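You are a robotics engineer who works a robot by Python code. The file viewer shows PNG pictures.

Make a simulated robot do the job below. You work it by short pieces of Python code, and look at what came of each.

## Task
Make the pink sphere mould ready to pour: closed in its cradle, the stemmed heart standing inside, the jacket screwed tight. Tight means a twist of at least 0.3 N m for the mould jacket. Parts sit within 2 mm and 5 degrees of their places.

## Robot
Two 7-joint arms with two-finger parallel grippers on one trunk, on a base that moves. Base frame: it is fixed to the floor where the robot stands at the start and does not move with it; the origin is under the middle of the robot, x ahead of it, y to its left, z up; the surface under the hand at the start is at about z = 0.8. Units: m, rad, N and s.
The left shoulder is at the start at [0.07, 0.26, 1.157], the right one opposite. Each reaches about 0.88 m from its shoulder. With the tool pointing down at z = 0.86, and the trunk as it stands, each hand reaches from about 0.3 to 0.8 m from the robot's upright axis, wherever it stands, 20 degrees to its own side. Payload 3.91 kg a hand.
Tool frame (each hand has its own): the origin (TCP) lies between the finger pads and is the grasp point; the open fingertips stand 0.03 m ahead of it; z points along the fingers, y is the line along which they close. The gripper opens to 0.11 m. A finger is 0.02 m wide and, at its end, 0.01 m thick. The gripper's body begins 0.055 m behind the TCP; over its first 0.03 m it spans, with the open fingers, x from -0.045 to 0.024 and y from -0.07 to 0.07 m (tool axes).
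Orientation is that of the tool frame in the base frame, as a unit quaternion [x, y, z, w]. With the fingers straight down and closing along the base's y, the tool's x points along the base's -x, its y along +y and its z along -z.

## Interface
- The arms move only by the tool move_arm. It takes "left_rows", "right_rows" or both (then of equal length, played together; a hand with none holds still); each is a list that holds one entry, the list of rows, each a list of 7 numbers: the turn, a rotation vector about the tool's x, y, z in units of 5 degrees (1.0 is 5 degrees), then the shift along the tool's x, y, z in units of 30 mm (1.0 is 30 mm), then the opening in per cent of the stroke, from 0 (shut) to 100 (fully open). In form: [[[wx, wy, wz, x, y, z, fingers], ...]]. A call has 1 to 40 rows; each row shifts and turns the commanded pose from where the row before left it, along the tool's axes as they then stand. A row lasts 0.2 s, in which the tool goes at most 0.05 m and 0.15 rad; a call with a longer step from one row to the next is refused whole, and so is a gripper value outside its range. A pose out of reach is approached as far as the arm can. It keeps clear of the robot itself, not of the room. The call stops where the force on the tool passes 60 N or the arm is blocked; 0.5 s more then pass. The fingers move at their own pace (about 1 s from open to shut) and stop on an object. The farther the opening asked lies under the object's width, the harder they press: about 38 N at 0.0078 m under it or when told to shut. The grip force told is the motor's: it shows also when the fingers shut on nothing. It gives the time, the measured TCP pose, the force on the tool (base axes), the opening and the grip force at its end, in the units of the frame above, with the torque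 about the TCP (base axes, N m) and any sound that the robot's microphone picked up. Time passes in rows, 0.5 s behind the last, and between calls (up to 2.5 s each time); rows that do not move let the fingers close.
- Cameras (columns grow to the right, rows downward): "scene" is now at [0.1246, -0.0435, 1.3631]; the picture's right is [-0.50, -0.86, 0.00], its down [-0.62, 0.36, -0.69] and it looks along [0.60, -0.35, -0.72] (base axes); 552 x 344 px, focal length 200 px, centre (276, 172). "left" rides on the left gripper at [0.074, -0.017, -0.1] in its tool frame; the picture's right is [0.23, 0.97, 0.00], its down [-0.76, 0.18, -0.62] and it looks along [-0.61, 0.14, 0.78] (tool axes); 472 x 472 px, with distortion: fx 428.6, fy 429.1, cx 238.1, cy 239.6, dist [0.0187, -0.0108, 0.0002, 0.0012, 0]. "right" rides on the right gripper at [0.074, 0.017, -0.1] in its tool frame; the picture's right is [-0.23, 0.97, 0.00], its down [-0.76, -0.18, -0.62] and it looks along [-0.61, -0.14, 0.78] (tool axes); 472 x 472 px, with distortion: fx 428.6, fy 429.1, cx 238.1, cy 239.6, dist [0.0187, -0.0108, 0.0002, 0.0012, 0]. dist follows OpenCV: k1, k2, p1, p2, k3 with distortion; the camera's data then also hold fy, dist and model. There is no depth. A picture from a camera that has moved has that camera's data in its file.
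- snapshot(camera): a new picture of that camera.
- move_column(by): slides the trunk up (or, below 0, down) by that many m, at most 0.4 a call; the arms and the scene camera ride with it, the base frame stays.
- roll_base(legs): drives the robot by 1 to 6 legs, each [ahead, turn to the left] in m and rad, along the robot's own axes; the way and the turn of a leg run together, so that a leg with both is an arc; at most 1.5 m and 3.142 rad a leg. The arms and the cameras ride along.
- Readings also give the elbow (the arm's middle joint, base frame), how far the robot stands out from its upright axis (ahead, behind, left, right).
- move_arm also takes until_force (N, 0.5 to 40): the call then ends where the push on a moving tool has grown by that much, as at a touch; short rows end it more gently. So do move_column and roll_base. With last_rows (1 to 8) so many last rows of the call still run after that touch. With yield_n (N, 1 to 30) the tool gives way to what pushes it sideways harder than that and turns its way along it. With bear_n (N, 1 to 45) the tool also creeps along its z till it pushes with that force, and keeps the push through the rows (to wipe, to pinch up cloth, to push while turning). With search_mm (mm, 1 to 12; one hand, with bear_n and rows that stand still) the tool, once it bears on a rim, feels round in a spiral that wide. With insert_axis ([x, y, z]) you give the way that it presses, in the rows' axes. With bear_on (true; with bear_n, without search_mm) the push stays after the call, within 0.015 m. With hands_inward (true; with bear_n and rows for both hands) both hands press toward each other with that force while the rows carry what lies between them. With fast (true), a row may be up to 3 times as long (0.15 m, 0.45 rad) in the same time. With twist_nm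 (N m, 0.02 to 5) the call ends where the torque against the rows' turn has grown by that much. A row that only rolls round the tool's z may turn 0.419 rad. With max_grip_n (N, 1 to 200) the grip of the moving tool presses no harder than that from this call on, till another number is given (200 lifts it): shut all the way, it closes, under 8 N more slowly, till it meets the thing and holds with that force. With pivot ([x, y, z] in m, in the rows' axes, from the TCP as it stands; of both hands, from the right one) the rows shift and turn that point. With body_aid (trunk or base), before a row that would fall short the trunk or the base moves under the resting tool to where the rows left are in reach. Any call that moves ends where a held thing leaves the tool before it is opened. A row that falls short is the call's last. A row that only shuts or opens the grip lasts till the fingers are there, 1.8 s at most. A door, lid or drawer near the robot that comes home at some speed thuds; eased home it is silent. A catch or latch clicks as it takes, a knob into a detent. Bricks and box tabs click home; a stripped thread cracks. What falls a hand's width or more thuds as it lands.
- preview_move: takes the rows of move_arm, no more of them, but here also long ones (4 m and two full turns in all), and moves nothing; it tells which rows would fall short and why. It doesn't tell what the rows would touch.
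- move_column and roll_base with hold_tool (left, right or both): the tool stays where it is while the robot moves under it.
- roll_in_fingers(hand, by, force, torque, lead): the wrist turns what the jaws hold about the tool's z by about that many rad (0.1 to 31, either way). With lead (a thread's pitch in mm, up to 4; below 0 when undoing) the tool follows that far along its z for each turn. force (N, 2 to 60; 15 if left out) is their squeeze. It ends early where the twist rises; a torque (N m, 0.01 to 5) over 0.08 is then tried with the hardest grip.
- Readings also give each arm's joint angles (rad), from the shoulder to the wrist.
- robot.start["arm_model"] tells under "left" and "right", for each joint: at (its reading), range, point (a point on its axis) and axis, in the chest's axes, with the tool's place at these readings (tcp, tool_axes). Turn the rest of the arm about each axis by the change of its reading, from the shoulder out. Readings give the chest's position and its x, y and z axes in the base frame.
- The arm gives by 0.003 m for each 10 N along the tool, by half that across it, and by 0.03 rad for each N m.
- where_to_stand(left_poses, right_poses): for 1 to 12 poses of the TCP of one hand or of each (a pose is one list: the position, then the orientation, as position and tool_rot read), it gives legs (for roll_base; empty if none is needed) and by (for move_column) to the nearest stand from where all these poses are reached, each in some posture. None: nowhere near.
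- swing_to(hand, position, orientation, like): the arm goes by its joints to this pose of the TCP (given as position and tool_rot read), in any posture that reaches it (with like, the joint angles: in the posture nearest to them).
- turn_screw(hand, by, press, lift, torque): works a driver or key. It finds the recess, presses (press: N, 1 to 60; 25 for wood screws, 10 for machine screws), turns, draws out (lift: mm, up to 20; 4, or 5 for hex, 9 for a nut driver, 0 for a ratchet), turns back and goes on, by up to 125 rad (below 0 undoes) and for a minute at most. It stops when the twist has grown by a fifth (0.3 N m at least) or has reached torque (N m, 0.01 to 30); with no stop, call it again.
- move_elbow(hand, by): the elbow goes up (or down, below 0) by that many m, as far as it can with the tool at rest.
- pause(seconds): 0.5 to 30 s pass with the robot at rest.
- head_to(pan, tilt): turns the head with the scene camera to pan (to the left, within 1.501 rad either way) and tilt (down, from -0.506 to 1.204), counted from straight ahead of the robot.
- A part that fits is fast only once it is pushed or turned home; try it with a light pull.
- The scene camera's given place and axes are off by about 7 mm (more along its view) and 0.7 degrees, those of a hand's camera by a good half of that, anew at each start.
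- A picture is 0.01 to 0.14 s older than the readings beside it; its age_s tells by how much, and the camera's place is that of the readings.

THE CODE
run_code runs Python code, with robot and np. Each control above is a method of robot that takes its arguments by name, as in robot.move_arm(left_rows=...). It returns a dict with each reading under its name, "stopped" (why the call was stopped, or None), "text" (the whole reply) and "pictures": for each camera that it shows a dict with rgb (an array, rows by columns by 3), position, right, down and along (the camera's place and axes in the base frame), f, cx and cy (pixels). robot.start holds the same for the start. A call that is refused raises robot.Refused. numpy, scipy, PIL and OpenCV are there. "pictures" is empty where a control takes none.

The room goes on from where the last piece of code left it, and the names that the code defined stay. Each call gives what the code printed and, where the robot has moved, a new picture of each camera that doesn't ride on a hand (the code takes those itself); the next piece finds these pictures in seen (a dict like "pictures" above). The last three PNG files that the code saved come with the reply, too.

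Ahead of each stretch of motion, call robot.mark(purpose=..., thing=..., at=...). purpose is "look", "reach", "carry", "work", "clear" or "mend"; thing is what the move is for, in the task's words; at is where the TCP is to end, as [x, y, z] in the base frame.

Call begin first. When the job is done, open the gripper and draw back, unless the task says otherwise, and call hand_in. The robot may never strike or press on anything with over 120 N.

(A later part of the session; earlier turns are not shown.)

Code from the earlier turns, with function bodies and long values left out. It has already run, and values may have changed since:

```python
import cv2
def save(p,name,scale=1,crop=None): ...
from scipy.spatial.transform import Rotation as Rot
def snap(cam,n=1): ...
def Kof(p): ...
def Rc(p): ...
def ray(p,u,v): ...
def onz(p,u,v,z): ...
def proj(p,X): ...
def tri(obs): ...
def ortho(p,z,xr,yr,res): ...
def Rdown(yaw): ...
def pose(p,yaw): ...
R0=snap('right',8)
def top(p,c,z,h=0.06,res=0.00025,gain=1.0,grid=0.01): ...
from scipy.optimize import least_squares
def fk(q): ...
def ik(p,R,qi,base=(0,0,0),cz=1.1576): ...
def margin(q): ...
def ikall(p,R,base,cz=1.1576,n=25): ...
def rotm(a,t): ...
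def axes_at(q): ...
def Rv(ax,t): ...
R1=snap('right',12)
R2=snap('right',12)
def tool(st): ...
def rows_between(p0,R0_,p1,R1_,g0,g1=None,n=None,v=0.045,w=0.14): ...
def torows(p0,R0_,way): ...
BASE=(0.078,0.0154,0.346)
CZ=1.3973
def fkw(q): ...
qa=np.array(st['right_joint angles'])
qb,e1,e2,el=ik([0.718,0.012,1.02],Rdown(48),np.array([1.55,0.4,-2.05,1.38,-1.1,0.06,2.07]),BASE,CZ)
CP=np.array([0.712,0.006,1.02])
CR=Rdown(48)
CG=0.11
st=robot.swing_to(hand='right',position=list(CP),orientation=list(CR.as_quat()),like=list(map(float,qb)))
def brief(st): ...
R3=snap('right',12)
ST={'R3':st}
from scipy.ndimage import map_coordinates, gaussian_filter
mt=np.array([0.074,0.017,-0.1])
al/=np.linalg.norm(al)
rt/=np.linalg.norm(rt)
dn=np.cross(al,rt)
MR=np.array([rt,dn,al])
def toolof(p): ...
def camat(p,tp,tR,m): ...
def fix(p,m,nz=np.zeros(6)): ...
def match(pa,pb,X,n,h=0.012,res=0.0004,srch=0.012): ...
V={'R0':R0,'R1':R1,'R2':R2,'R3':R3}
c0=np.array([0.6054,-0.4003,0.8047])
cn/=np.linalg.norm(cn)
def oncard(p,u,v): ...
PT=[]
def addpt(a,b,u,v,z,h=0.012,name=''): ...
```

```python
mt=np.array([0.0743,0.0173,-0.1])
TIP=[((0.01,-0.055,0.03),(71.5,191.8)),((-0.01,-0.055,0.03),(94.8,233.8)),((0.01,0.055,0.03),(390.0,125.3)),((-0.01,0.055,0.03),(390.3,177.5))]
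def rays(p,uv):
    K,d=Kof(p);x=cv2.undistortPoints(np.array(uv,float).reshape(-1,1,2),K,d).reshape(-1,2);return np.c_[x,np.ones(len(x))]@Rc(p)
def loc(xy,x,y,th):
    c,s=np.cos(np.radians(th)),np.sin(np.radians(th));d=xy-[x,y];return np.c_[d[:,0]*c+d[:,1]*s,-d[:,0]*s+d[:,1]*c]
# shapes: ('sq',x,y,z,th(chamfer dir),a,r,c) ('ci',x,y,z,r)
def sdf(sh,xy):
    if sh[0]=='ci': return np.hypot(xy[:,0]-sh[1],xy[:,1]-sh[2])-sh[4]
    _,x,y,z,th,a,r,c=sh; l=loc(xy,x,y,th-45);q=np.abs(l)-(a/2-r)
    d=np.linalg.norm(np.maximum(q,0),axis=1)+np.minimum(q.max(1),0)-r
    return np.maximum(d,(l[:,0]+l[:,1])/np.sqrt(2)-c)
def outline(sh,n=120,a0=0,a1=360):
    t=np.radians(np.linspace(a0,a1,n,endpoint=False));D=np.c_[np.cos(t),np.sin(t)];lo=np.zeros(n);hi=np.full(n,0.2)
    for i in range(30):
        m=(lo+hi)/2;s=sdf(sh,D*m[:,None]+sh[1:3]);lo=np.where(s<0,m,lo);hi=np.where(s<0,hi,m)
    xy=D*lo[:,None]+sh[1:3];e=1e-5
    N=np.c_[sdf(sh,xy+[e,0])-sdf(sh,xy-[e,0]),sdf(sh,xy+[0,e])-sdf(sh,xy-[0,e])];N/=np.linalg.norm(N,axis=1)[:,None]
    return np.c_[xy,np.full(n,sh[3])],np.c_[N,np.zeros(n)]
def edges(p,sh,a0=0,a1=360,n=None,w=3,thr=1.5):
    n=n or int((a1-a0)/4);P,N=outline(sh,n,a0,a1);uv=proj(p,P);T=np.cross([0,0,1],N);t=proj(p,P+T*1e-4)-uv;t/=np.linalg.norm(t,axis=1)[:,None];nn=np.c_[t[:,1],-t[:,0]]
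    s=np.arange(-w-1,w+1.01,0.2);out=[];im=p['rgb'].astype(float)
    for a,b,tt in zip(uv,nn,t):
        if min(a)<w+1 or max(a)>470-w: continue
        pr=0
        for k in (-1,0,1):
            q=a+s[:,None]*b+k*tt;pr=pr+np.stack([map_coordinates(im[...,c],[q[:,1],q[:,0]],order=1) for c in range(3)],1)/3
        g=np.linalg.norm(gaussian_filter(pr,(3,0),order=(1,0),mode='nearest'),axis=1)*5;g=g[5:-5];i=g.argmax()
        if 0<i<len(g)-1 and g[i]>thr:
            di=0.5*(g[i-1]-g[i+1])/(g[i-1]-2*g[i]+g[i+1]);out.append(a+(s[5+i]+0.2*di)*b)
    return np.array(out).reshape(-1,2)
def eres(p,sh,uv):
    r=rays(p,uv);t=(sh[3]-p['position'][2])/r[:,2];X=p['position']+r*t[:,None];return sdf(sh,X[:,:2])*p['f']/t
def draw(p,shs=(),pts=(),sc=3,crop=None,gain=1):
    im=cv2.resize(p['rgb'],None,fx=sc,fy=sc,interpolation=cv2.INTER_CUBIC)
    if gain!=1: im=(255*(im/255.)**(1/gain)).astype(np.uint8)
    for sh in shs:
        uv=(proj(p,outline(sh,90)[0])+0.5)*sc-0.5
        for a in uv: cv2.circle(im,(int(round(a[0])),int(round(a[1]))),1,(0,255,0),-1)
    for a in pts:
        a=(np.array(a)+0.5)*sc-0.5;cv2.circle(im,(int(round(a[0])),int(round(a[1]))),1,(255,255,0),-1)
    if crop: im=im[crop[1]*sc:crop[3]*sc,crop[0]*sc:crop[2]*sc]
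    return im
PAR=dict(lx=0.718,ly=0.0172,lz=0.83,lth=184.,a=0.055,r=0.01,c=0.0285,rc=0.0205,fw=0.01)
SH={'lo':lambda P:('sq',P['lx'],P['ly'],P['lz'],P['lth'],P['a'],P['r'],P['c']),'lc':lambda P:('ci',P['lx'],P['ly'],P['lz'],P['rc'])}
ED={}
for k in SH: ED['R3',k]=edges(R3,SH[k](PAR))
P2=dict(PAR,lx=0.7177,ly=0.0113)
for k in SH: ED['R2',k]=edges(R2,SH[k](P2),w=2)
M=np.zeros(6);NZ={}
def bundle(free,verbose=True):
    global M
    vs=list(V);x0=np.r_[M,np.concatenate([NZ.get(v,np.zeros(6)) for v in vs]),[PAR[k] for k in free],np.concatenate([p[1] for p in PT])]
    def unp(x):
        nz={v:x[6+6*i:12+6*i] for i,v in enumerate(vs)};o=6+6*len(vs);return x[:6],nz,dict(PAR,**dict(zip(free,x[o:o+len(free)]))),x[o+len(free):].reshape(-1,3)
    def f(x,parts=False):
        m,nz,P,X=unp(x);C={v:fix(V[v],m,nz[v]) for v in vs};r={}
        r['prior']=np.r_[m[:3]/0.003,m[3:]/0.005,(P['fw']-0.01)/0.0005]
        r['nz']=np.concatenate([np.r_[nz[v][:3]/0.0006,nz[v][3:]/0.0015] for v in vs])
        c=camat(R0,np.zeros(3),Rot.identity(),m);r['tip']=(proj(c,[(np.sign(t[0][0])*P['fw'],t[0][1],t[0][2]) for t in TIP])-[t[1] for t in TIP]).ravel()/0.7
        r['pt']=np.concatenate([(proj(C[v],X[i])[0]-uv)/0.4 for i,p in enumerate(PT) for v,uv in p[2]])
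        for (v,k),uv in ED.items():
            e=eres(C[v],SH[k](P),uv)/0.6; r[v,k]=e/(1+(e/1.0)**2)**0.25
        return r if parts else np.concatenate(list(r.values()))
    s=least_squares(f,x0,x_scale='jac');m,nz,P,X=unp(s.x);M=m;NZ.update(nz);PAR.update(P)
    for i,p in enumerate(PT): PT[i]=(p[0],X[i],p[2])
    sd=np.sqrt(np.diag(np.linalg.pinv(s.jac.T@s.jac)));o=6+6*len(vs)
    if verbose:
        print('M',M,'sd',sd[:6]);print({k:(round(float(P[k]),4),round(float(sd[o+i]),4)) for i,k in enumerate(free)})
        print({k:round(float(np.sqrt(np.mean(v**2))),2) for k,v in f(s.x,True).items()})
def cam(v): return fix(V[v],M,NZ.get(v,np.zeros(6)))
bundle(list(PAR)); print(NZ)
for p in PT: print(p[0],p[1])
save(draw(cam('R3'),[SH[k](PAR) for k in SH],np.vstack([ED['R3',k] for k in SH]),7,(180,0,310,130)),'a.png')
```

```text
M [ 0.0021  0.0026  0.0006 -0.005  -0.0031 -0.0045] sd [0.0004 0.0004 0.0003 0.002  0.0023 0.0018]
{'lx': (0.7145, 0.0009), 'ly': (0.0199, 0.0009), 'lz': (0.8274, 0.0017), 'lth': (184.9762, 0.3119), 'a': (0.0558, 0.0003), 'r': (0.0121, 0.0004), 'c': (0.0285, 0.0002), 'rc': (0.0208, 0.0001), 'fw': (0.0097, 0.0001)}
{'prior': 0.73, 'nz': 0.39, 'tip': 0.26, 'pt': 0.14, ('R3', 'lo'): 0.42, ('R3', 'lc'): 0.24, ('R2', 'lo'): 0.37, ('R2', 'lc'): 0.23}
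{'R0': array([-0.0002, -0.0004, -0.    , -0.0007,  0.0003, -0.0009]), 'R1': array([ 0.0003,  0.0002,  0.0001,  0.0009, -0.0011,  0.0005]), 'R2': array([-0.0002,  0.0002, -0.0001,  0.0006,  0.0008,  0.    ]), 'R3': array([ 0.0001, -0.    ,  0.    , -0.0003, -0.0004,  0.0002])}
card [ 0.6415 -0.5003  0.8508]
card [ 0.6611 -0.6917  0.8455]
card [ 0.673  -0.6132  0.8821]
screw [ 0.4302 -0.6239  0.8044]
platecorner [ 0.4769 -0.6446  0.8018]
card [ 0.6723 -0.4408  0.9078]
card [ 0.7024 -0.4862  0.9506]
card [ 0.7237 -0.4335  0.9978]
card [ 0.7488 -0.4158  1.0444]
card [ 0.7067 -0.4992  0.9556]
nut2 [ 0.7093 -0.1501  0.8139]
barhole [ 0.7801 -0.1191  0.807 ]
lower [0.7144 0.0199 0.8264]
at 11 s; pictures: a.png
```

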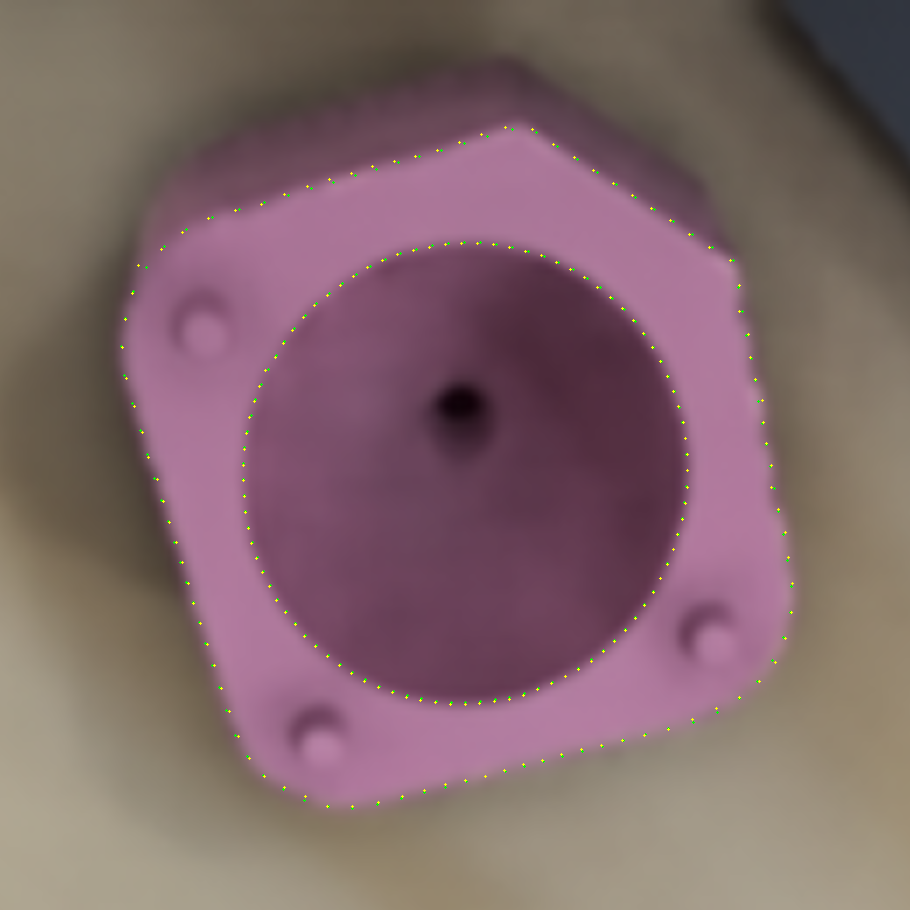

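```python
def go(way,**kw):
    global CP,CR,CG,st
    st=robot.move_arm(right_rows=[torows(CP,CR,way)],**kw)
    CP,CR,CG=np.array(way[-1][0],float),way[-1][1],way[-1][2]
    brief(st); print('  cmd',CP,'meas-cmd',tool(st)[0]-CP,'rot err deg',np.degrees((tool(st)[1]*CR.inv()).as_rotvec())); return st
def line(p,R=None,g=None,n=None,v=0.035,w=0.12,frm=None):
    p0,R0_,g0=frm or (CP,CR,CG)
    return rows_between(np.array(p0,float),R0_,p,R0_ if R is None else R,g0,g0 if g is None else g,n,v,w)
def view(name,n=12):
    V[name]=snap('right',n);ST[name]=st; tp,tR=toolof(V[name]); print('  view tool',tp,(tR*Rdown(0).inv()).as_euler('zyx',degrees=True)); return V[name]
go(line([0.7145,0.020,0.885],Rdown(50),0.08))
view('R4')
for k in ('lo','lc'): ED['R4',k]=edges(cam('R4'),SH[k](PAR),w=6)
bundle(list(PAR))
for k in ('lo','lc'): ED['R4',k]=edges(cam('R4'),SH[k](PAR),w=3)
bundle(list(PAR))
save(draw(cam('R4'),[SH[k](PAR) for k in SH],np.vstack([ED['R4',k] for k in SH]),3),'a.png')
save(draw(R1,sc=9,crop=(10,0,130,85),gain=2.2),'b.png');save(draw(R0,sc=8,crop=(0,35,90,160),gain=2.2),'c.png')
```

```text
t 11.8 stopped: None | pos [0.7148 0.0196 0.8844] yaw,ry,rx [49.9   0.21 -0.1 ] F [0.4, -1.3, -0.3] M [-0.03, 0.0, -0.01] gap 0.0797 0.0 q [1.325, 0.183, -2.173, 0.911, -0.908, 0.171, 1.908] elbow [0.5868, -0.1251, 1.2865] chest [0.079, 0.0146, 1.3965]
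  >> right joints allow a turn about the tool's z of: [4.887, -5.061]
  cmd [0.7145 0.02   0.885 ] meas-cmd [ 0.0003 -0.0004 -0.0006] rot err deg [-0.0968  0.2076 -0.0977]
  view tool [0.7145 0.0212 0.8858] [49.843  -0.0386 -0.1062]
M [ 0.0021  0.0026  0.0007 -0.0051 -0.0034 -0.0042] sd [0.0003 0.0003 0.0003 0.0017 0.002  0.0017]
{'lx': (0.7149, 0.0006), 'ly': (0.0201, 0.0006), 'lz': (0.826, 0.0011), 'lth': (185.7065, 0.2883), 'a': (0.056, 0.0002), 'r': (0.0126, 0.0003), 'c': (0.0286, 0.0002), 'rc': (0.0208, 0.0001), 'fw': (0.0097, 0.0001)}
{'prior': 0.74, 'nz': 0.42, 'tip': 0.3, 'pt': 0.14, ('R3', 'lo'): 0.48, ('R3', 'lc'): 0.23, ('R2', 'lo'): 0.37, ('R2', 'lc'): 0.26, ('R4', 'lo'): 2.5, ('R4', 'lc'): 2.27}
M [ 0.0021  0.0027  0.0007 -0.0046 -0.0035 -0.0043] sd [0.0003 0.0003 0.0003 0.0017 0.002  0.0017]
{'lx': (0.7149, 0.0006), 'ly': (0.02, 0.0006), 'lz': (0.8264, 0.0011), 'lth': (185.5593, 0.282), 'a': (0.0559, 0.0002), 'r': (0.0123, 0.0003), 'c': (0.0287, 0.0001), 'rc': (0.0208, 0.0001), 'fw': (0.0097, 0.0001)}
{'prior': 0.73, 'nz': 0.39, 'tip': 0.25, 'pt': 0.14, ('R3', 'lo'): 0.47, ('R3', 'lc'): 0.22, ('R2', 'lo'): 0.35, ('R2', 'lc'): 0.24, ('R4', 'lo'): 1.58, ('R4', 'lc'): 1.51}
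at 12 s; pictures: scene, a.png, b.png, c.png
```

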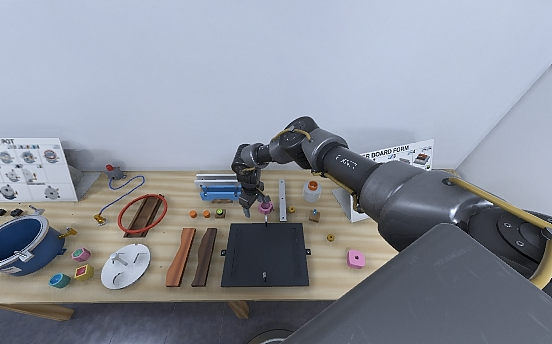

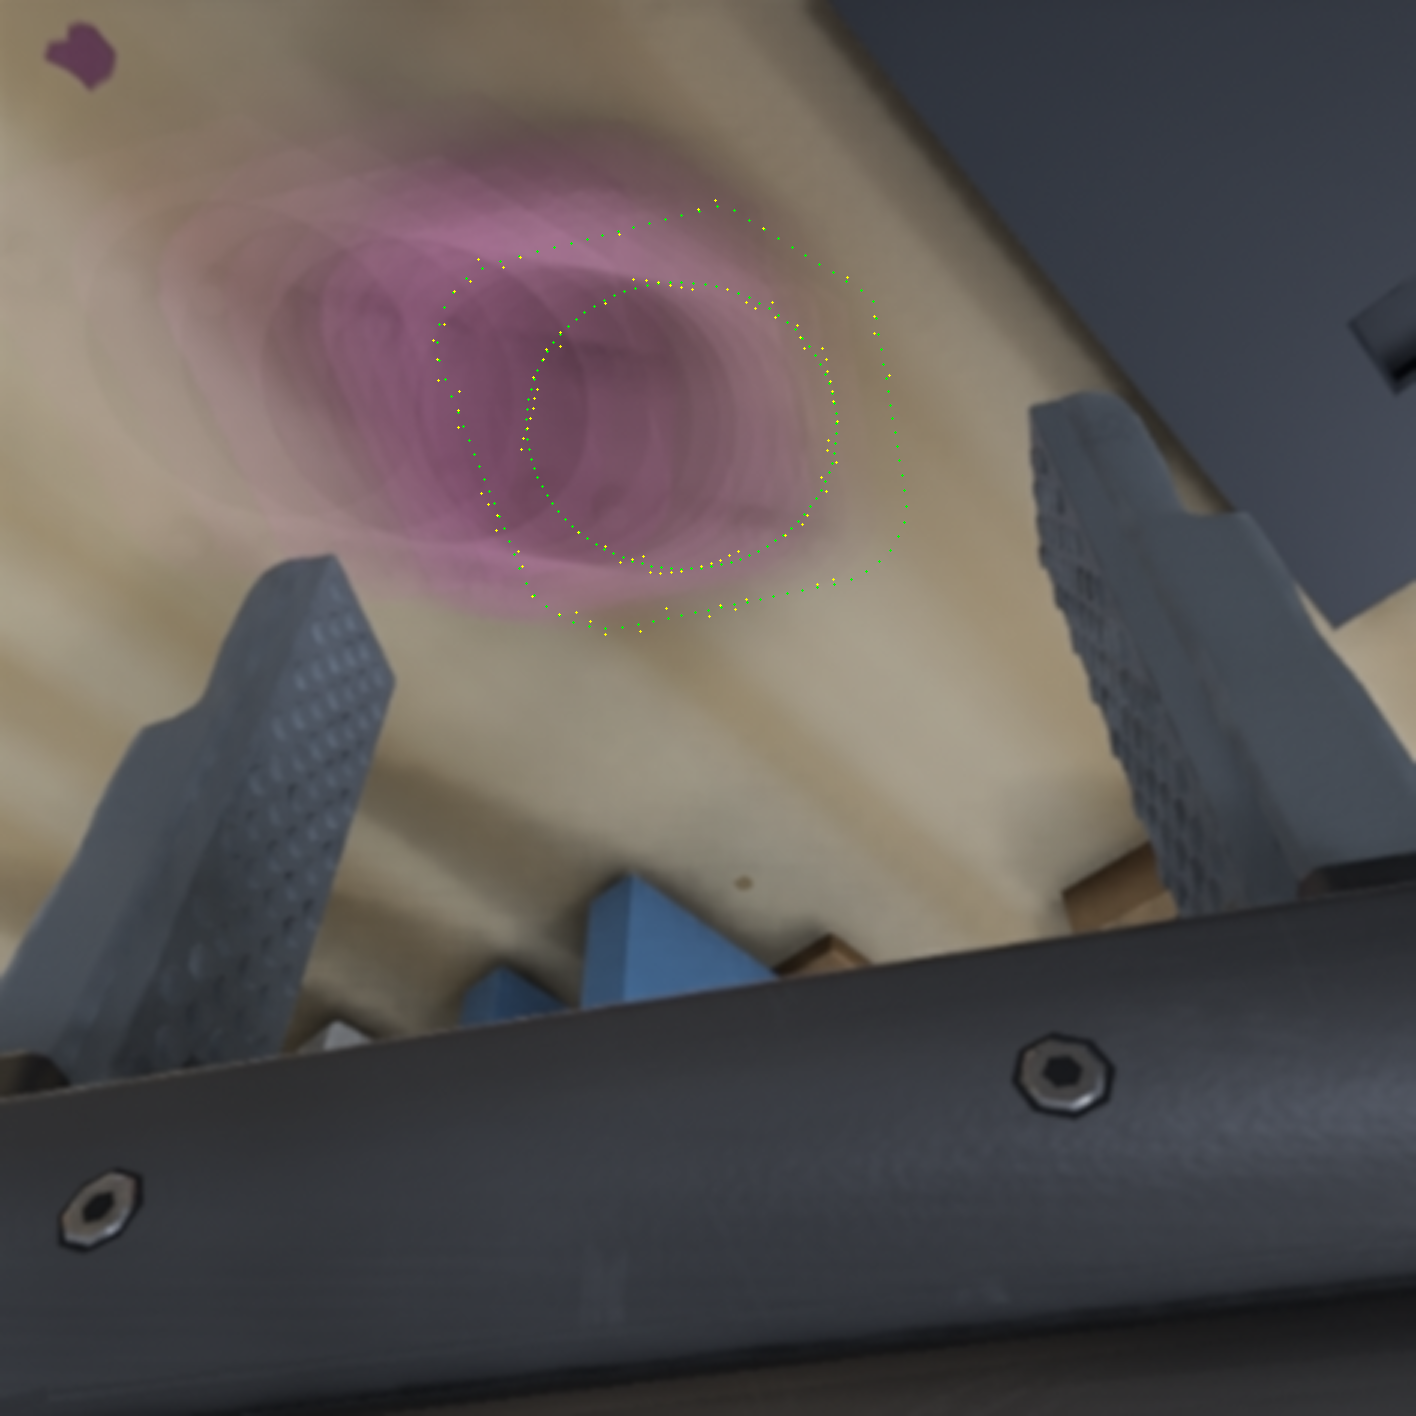

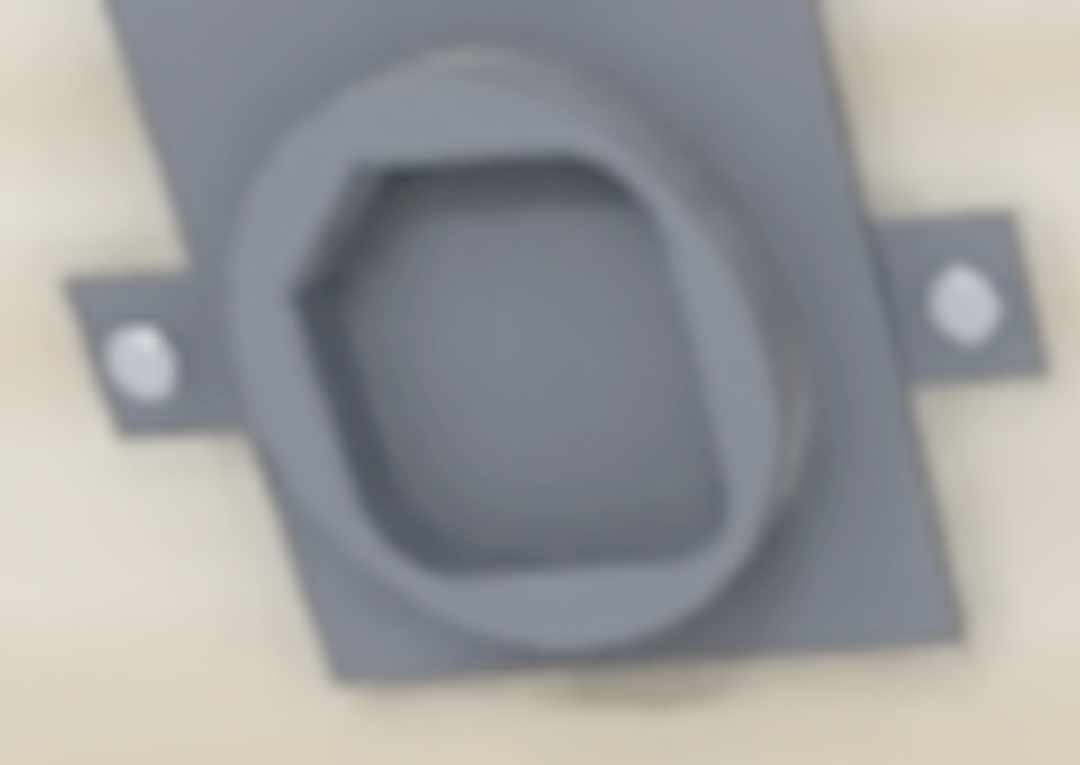

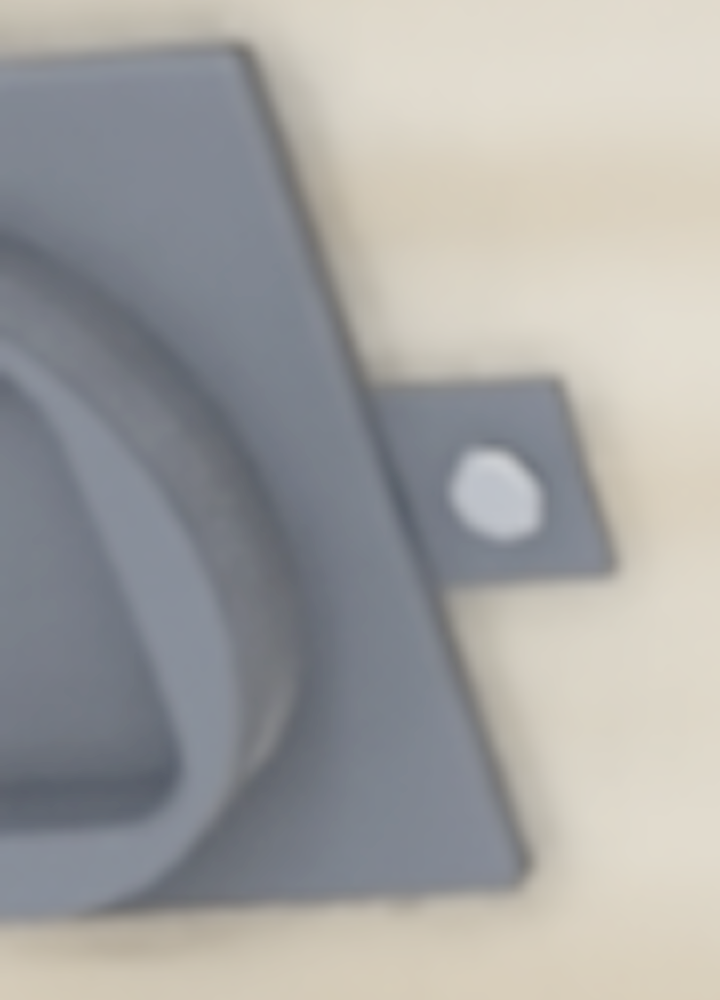

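```python
del ED['R4','lo'],ED['R4','lc']
ss=[robot.snapshot(camera='right') for i in range(3)]
for s in ss: print(s['text'],s['taken'],s['pictures']['right']['age_s'],s['pictures']['right']['position'])
save(np.hstack([s['pictures']['right']['rgb'] for s in ss]),'a.png')
save(snap('scene',2),'s.png',5,(140,120,420,280))
```

```text
taken  0.022 [ 0.6535 -0.0239  0.9858]
taken  0.022 [ 0.6535 -0.0239  0.9858]
taken  0.022 [ 0.6535 -0.0239  0.9858]
at 12 s; pictures: a.png, s.png
```

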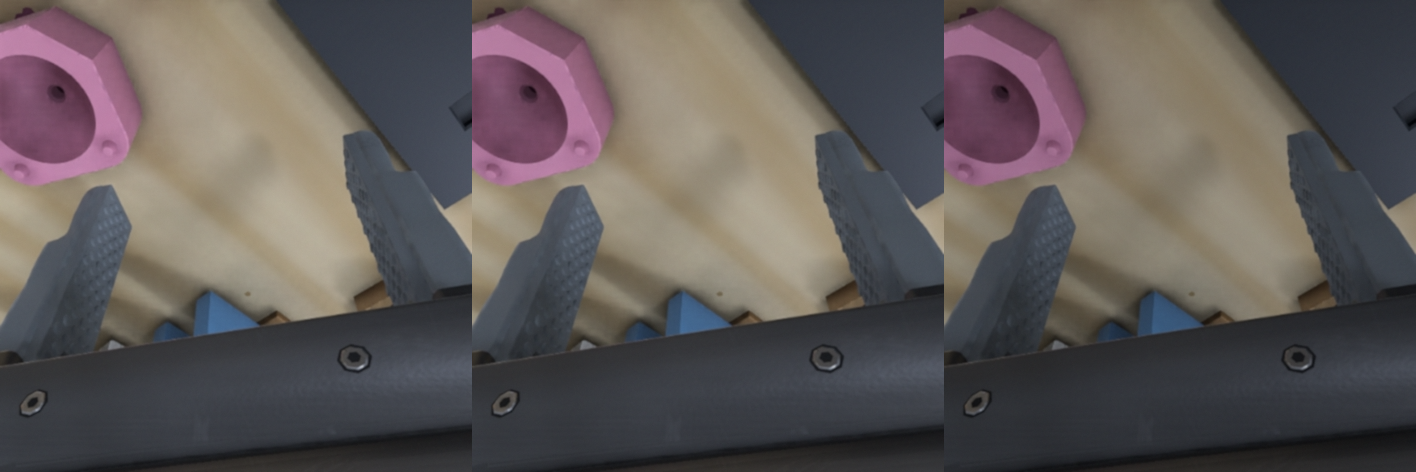

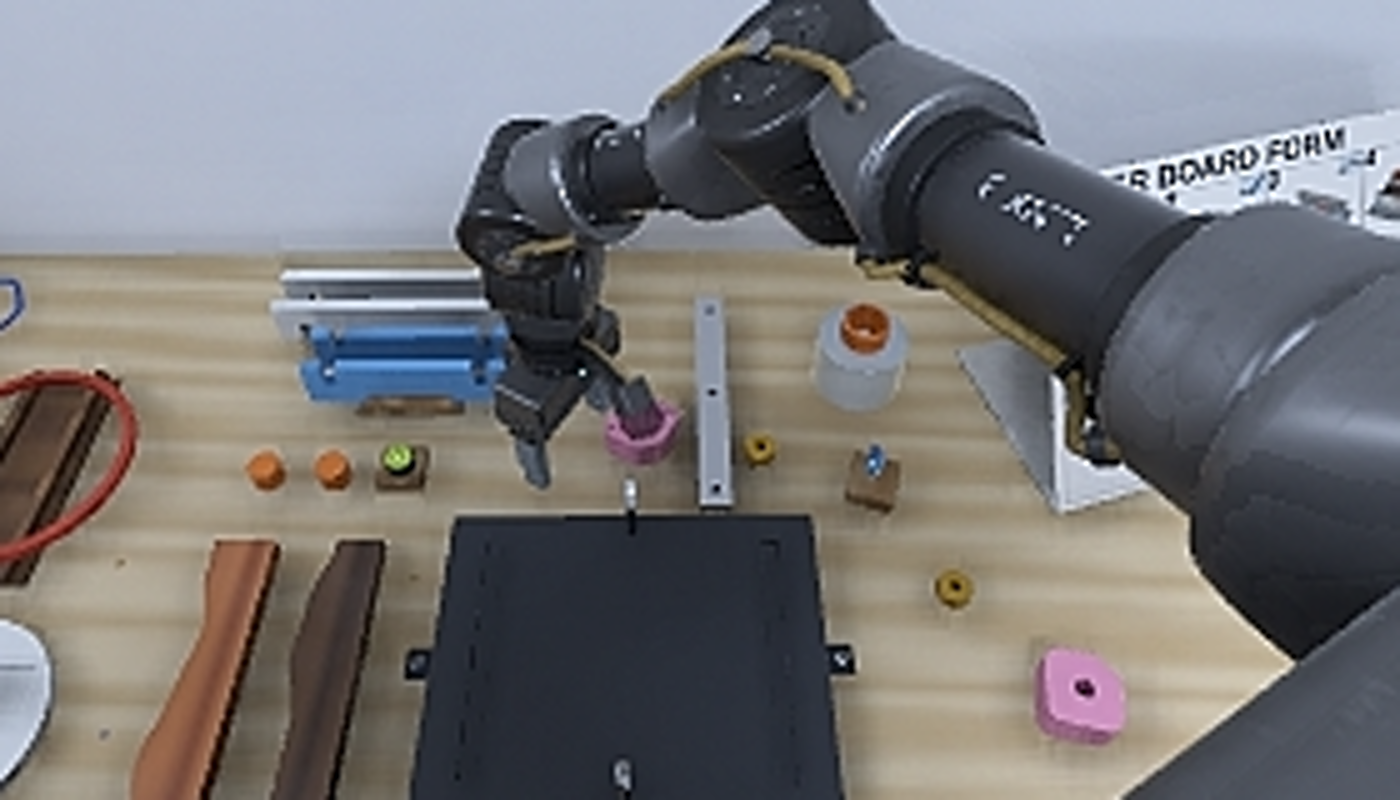

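```python
view('R4',4)
def fitpose(p,sh,idx=(1,2,4),ws=(8,4,2.5),arcs=((0,360),),extra=None,thr=1.5):
    sh=list(sh)
    def mk(x):
        s=list(sh)
        for i,v in zip(idx,x): s[i]=v
        return [(s,a) for a in arcs]+(extra(s) if extra else [])
    x=np.array([sh[i] for i in idx],float)
    for w in ws:
        E=[edges(p,s,a[0],a[1],w=w,thr=thr) for s,a in mk(x)]
        r=least_squares(lambda x:np.concatenate([eres(p,s,e) for (s,a),e in zip(mk(x),E) if len(e)]),x,loss='cauchy',f_scale=w/6,x_scale=[1 if i==4 and sh[0]=='sq' else 0.001 for i in idx]);x=r.x
    print('fit',x,'n',len(r.fun),'med',np.median(np.abs(r.fun)).round(2)); return mk(x)[0][0]
c=cam('R4'); k1=onz(c,108.5,147,0.829);k2=onz(c,21,171,0.829);print(k1,k2,onz(c,57,93,0.806),np.degrees(np.arctan2(*(k1-k2)[1::-1])))
h=onz(c,57,93,0.806)
cav=lambda s:[(('ci',s[1],s[2],s[3],PAR['rc']),(0,360))]
s=fitpose(c,('sq',h[0],h[1],PAR['lz'],45+np.degrees(np.arctan2(*(k1-k2)[1::-1])),PAR['a'],PAR['r'],PAR['c']),extra=cav)
PAR.update(mx=s[1],my=s[2],mth=s[4],cx=0.418,cy=-0.697,cz=0.822,cth=215.5,cl=0.0005,cr=0.04,cf=0.806)
SH['mo']=lambda P:('sq',P['mx'],P['my'],P['lz'],P['mth'],P['a'],P['r'],P['c']);SH['mc']=lambda P:('ci',P['mx'],P['my'],P['lz'],P['rc'])
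SH['co']=lambda P:('sq',P['cx'],P['cy'],P['cz'],P['cth'],P['a']+2*P['cl'],P['r']+P['cl'],P['c']+P['cl']);SH['cr']=lambda P:('ci',P['cx'],P['cy'],P['cz'],P['cr'])
SH['cf']=lambda P:('sq',P['cx'],P['cy'],P['cf'],P['cth'],P['a']+2*P['cl'],P['r']+P['cl'],P['c']+P['cl'])
PAR['tz']=0.8;SH['mb']=lambda P:('sq',P['mx'],P['my'],P['tz'],P['mth'],P['a'],P['r'],P['c'])
for k in ('mo','mc'): ED['R4',k]=edges(c,SH[k](PAR))
ED['R4','mb']=edges(c,SH['mb'](PAR),110,215,w=4)
ED['R1','co']=edges(R1,SH['co'](PAR),w=2,thr=0.7);ED['R1','cr']=edges(R1,SH['cr'](PAR),w=2,thr=0.7)
s0=fitpose(R0,('sq',0.421,-0.697,0.822,215.5,0.057,0.0125,0.029),idx=(1,2),ws=(4,3),extra=lambda s:[(('ci',s[1],s[2],s[3],0.04),(0,360))],thr=0.7)
ED['R0','co']=edges(R0,s0,w=2,thr=0.7);ED['R0','cr']=edges(R0,('ci',s0[1],s0[2],0.822,0.04),w=2,thr=0.7)
TIP+=[((0.01,-0.03985,0.03),(110.5,184.6)),((-0.01,-0.03985,0.03),(131.8,226.8)),((0.01,0.03985,0.03),(343.0,135.4))]
addpt('R4','R3',247.5,294,0.80,0.005,'crumb')
FREE=[k for k in PAR if k!='cf'];bundle(FREE)
ED['R1','cf']=edges(cam('R1'),SH['cf'](PAR),150,290,w=2,thr=0.7);ED['R0','cf']=edges(cam('R0'),SH['cf'](PAR),-20,10,w=2.5,thr=0.7)
bundle(list(PAR))
save(draw(cam('R4'),[SH[k](PAR) for k in ('mo','mc','mb')],np.vstack([ED['R4',k] for k in ('mo','mc','mb')]),5,(0,0,200,200)),'a.png')
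save(draw(cam('R1'),[SH[k](PAR) for k in ('co','cr','cf')],np.vstack([ED['R1',k] for k in ('co','cr','cf')]),sc=9,crop=(10,0,130,85),gain=2.2),'b.png')
print('bar',onz(cam('R2'),365,39,0.808),onz(cam('R2'),300,186,0.808),'stud',onz(cam('R2'),414.5,33,0.812))
```

```text
view tool [0.7147 0.0215 0.8857] [49.8403 -0.0353 -0.1149]
[ 0.7429 -0.0176  0.829 ] [ 0.7743 -0.0415  0.829 ] [ 0.747 -0.045  0.806] 142.7675323848888
fit [  0.7471  -0.0446 187.3171] n 118 med 0.52
fit [ 0.4215 -0.6956] n 59 med 0.41
crumb R4 R3 [247.5109 294.0386] [258.498  191.1421] 0.95
M [ 0.0022  0.0022  0.001  -0.0069 -0.0046 -0.0059] sd [0.0003 0.0003 0.0003 0.0016 0.0021 0.0015]
{'lx': (0.714, 0.0008), 'ly': (0.0201, 0.0007), 'lz': (0.8294, 0.001), 'lth': (185.0576, 0.3133), 'a': (0.0555, 0.0002), 'r': (0.0122, 0.0002), 'c': (0.0284, 0.0001), 'rc': (0.0207, 0.0001), 'fw': (0.0097, 0.0001), 'mx': (0.7454, 0.0007), 'my': (-0.0448, 0.0006), 'mth': (187.4178, 0.3244), 'cx': (0.4203, 0.0013), 'cy': (-0.6857, 0.0022), 'cz': (0.8276, 0.0038), 'cth': (216.1499, 0.4959), 'cl': (0.0007, 0.0002), 'cr': (0.0389, 0.0003), 'tz': (0.7986, 0.0012)}
{'prior': 0.91, 'nz': 0.4, 'tip': 0.68, 'pt': 0.17, ('R3', 'lo'): 0.44, ('R3', 'lc'): 0.22, ('R2', 'lo'): 0.41, ('R2', 'lc'): 0.19, ('R4', 'mo'): 0.79, ('R4', 'mc'): 0.39, ('R4', 'mb'): 1.35, ('R1', 'co'): 0.34, ('R1', 'cr'): 0.52, ('R0', 'co'): 0.65, ('R0', 'cr'): 0.7}
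M [ 0.0022  0.0022  0.001  -0.0069 -0.0046 -0.0059] sd [0.0003 0.0003 0.0003 0.0016 0.002  0.0015]
{'lx': (0.714, 0.0008), 'ly': (0.0201, 0.0007), 'lz': (0.8294, 0.001), 'lth': (185.0563, 0.3132), 'a': (0.0555, 0.0002), 'r': (0.0122, 0.0002), 'c': (0.0284, 0.0001), 'rc': (0.0207, 0.0001), 'fw': (0.0097, 0.0001), 'mx': (0.7454, 0.0007), 'my': (-0.0448, 0.0006), 'mth': (187.4181, 0.3244), 'cx': (0.4203, 0.0013), 'cy': (-0.6857, 0.0021), 'cz': (0.8276, 0.0038), 'cth': (215.9357, 0.4784), 'cl': (0.0007, 0.0002), 'cr': (0.0389, 0.0003), 'cf': (0.8096, 0.0039), 'tz': (0.7986, 0.0012)}
{'prior': 0.91, 'nz': 0.4, 'tip': 0.68, 'pt': 0.17, ('R3', 'lo'): 0.44, ('R3', 'lc'): 0.22, ('R2', 'lo'): 0.41, ('R2', 'lc'): 0.19, ('R4', 'mo'): 0.79, ('R4', 'mc'): 0.4, ('R4', 'mb'): 1.35, ('R1', 'co'): 0.34, ('R1', 'cr'): 0.52, ('R0', 'co'): 0.64, ('R0', 'cr'): 0.71, ('R1', 'cf'): 0.86, ('R0', 'cf'): 0.19}
bar [ 0.6607 -0.085   0.808 ] [ 0.9021 -0.1236  0.808 ] stud [ 0.6446 -0.0218  0.812 ]
at 12 s; pictures: a.png, b.png
```

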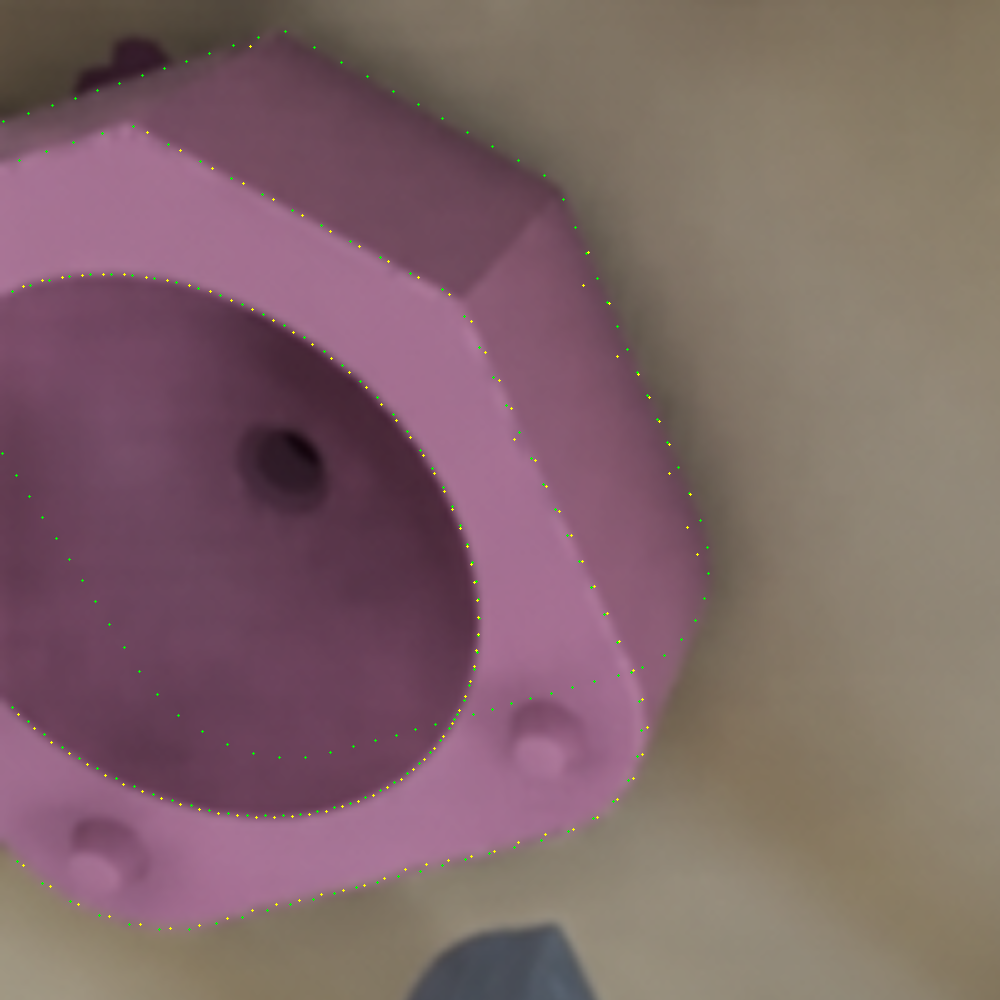

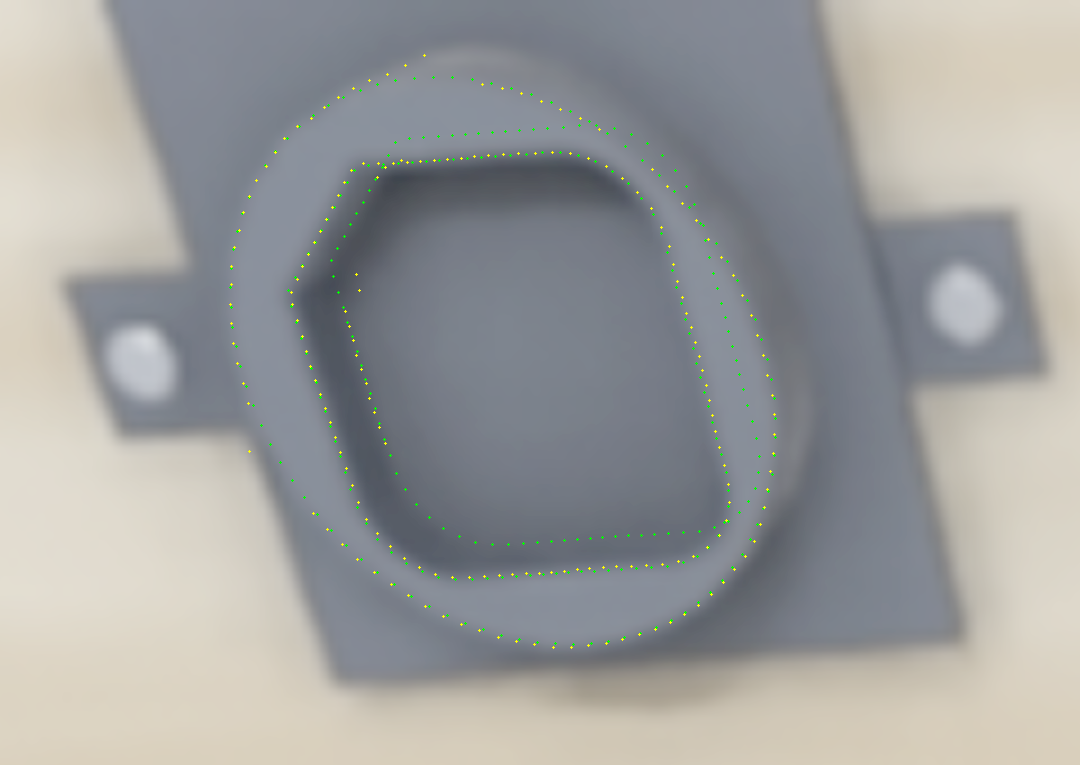

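```python
robot.mark(purpose='reach',thing='lower half of the pink sphere mould',at=[0.7454,-0.0448,0.849])
go(line([0.7454,-0.0448,0.874],Rdown(52.4),0.08,n=3))
a=snap('right');view('R5',4);print('change',np.abs(a['rgb'].astype(float)-V['R5']['rgb']).mean())
c=cam('R5');s=fitpose(c,SH['mo'](PAR),idx=(1,2,3,4),extra=cav)
save(draw(c,[s,cav(s)[0][0]],sc=3),'a.png')
```

```text
t 13.3 stopped: None | pos [ 0.7457 -0.0457  0.8748] yaw,ry,rx [52.46  0.1  -0.05] F [-0.1, -0.2, -0.6] M [0.02, 0.02, -0.01] gap 0.0797 0.1 q [1.304, 0.272, -2.206, 0.84, -0.857, 0.234, 1.744] elbow [0.5915, -0.1599, 1.2799] chest [0.0773, 0.0133, 1.3957]
  >> right joints allow a turn about the tool's z of: [6.109, -4.887]
  cmd [ 0.7454 -0.0448  0.874 ] meas-cmd [ 0.0003 -0.0009  0.0008] rot err deg [-0.0506  0.1028  0.0639]
  view tool [ 0.7446 -0.0449  0.8737] [52.3971  0.079  -0.0421]
change 0.7102006128507133
fit [  0.744   -0.0465   0.8299 186.2845] n 180 med 0.23
at 13 s; pictures: scene, a.png
```

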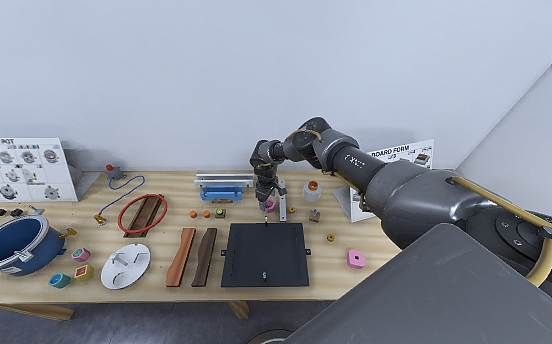

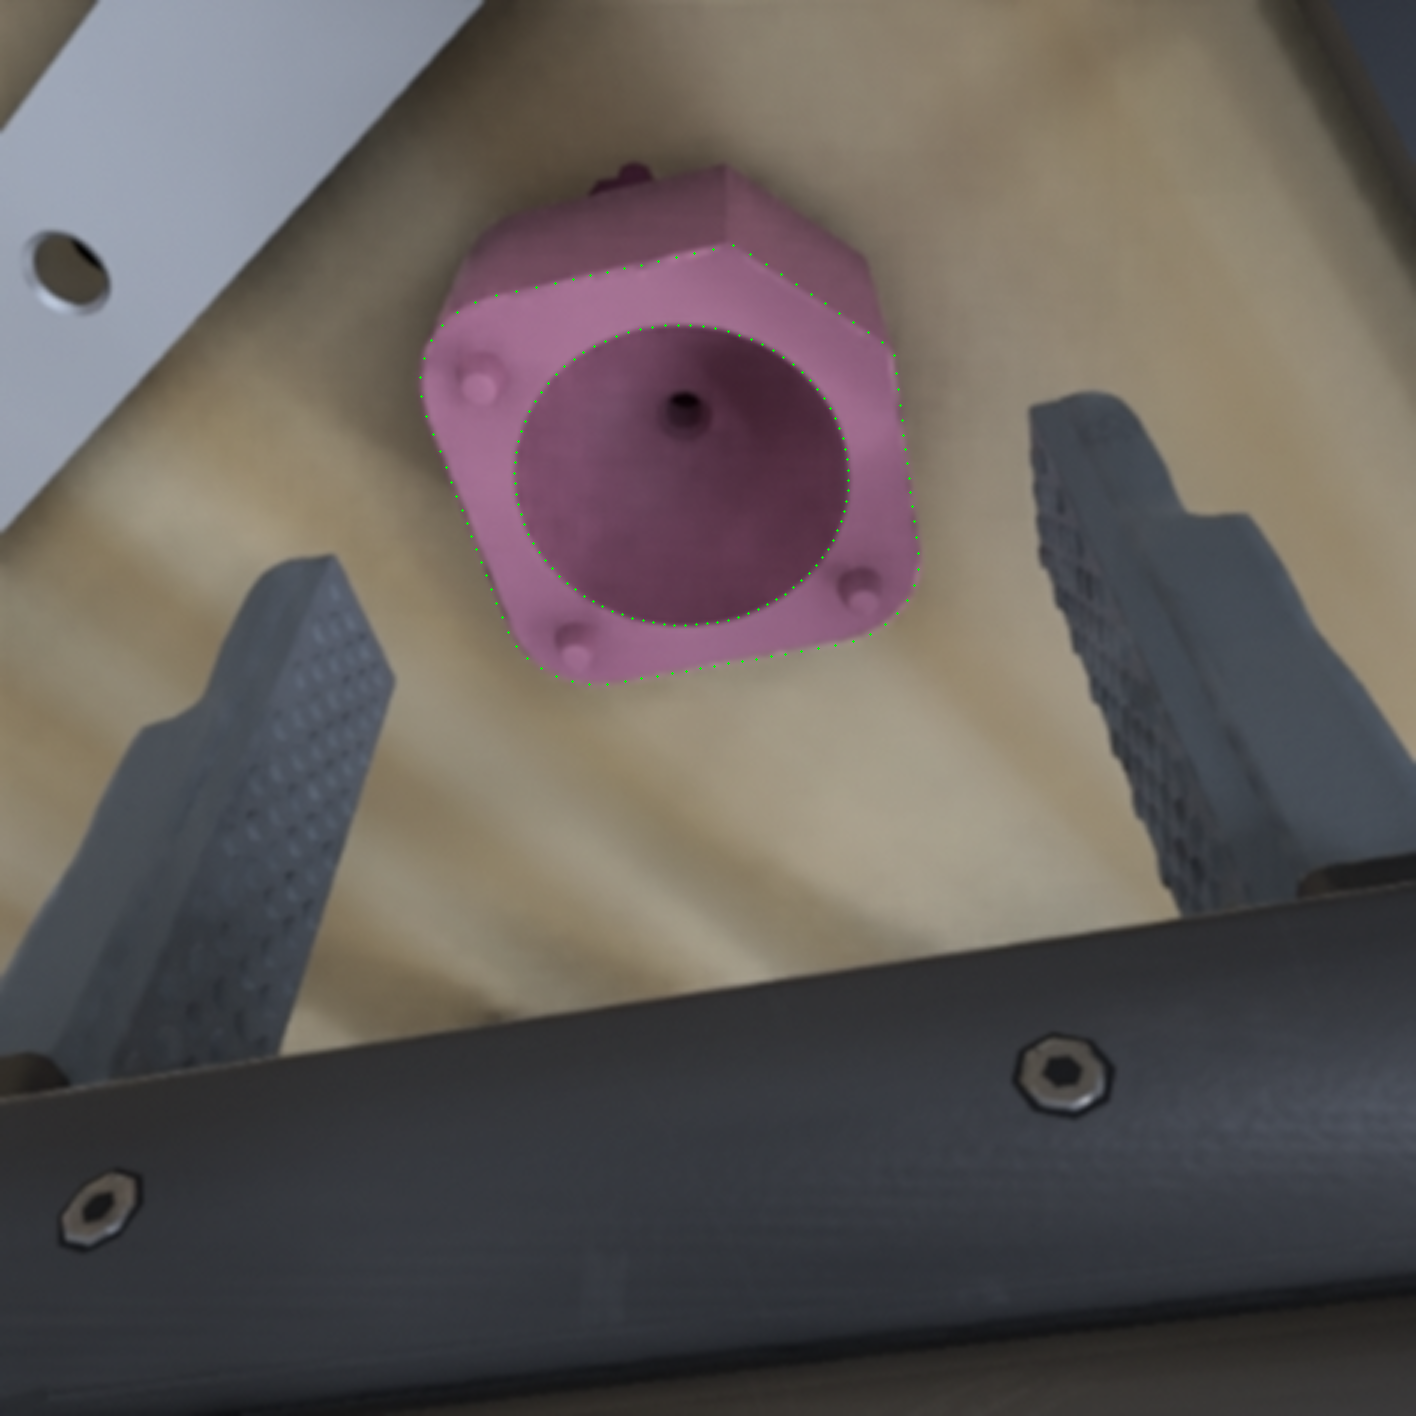

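```python
go(line([0.7448,-0.0464,0.8505],Rdown(51.3),0.072,n=2)+[(np.array([0.7448,-0.0464,0.8505]),Rdown(51.3),0.0)],max_grip_n=22)
G1=snap('right',3)
def incam(p):  # camera in a level frame with TCP at origin, tool down, yaw 0
    return camat(p,np.zeros(3),Rdown(0),M)
c=incam(G1);sg=fitpose(c,('sq',0,0,-0.0205,135,PAR['a'],PAR['r'],PAR['c']),idx=(1,2,3,4),extra=cav,arcs=((-60,60),(120,240)))
save(draw(c,[sg,cav(sg)[0][0]],sc=4,crop=(90,50,380,340)),'a.png')
```

```text
t 15.3 stopped: None | pos [ 0.7438 -0.046   0.852 ] yaw,ry,rx [51.44  0.36 -0.05] F [-1.0, -0.4, 1.5] M [-0.01, -0.06, 0.0] gap 0.0554 22.7 q [1.248, 0.237, -2.211, 0.738, -0.836, 0.26, 1.726] elbow [0.578, -0.1515, 1.2601] chest [0.0774, 0.0135, 1.3957]
  >> right joints allow a turn about the tool's z of: [6.109, -4.887]
  cmd [ 0.7448 -0.0464  0.8505] meas-cmd [-0.001   0.0004  0.0015] rot err deg [-0.0455  0.3595  0.139 ]
fit [ -0.0009  -0.0003  -0.0219 134.5344] n 149 med 0.23
at 15 s; pictures: scene, a.png
```

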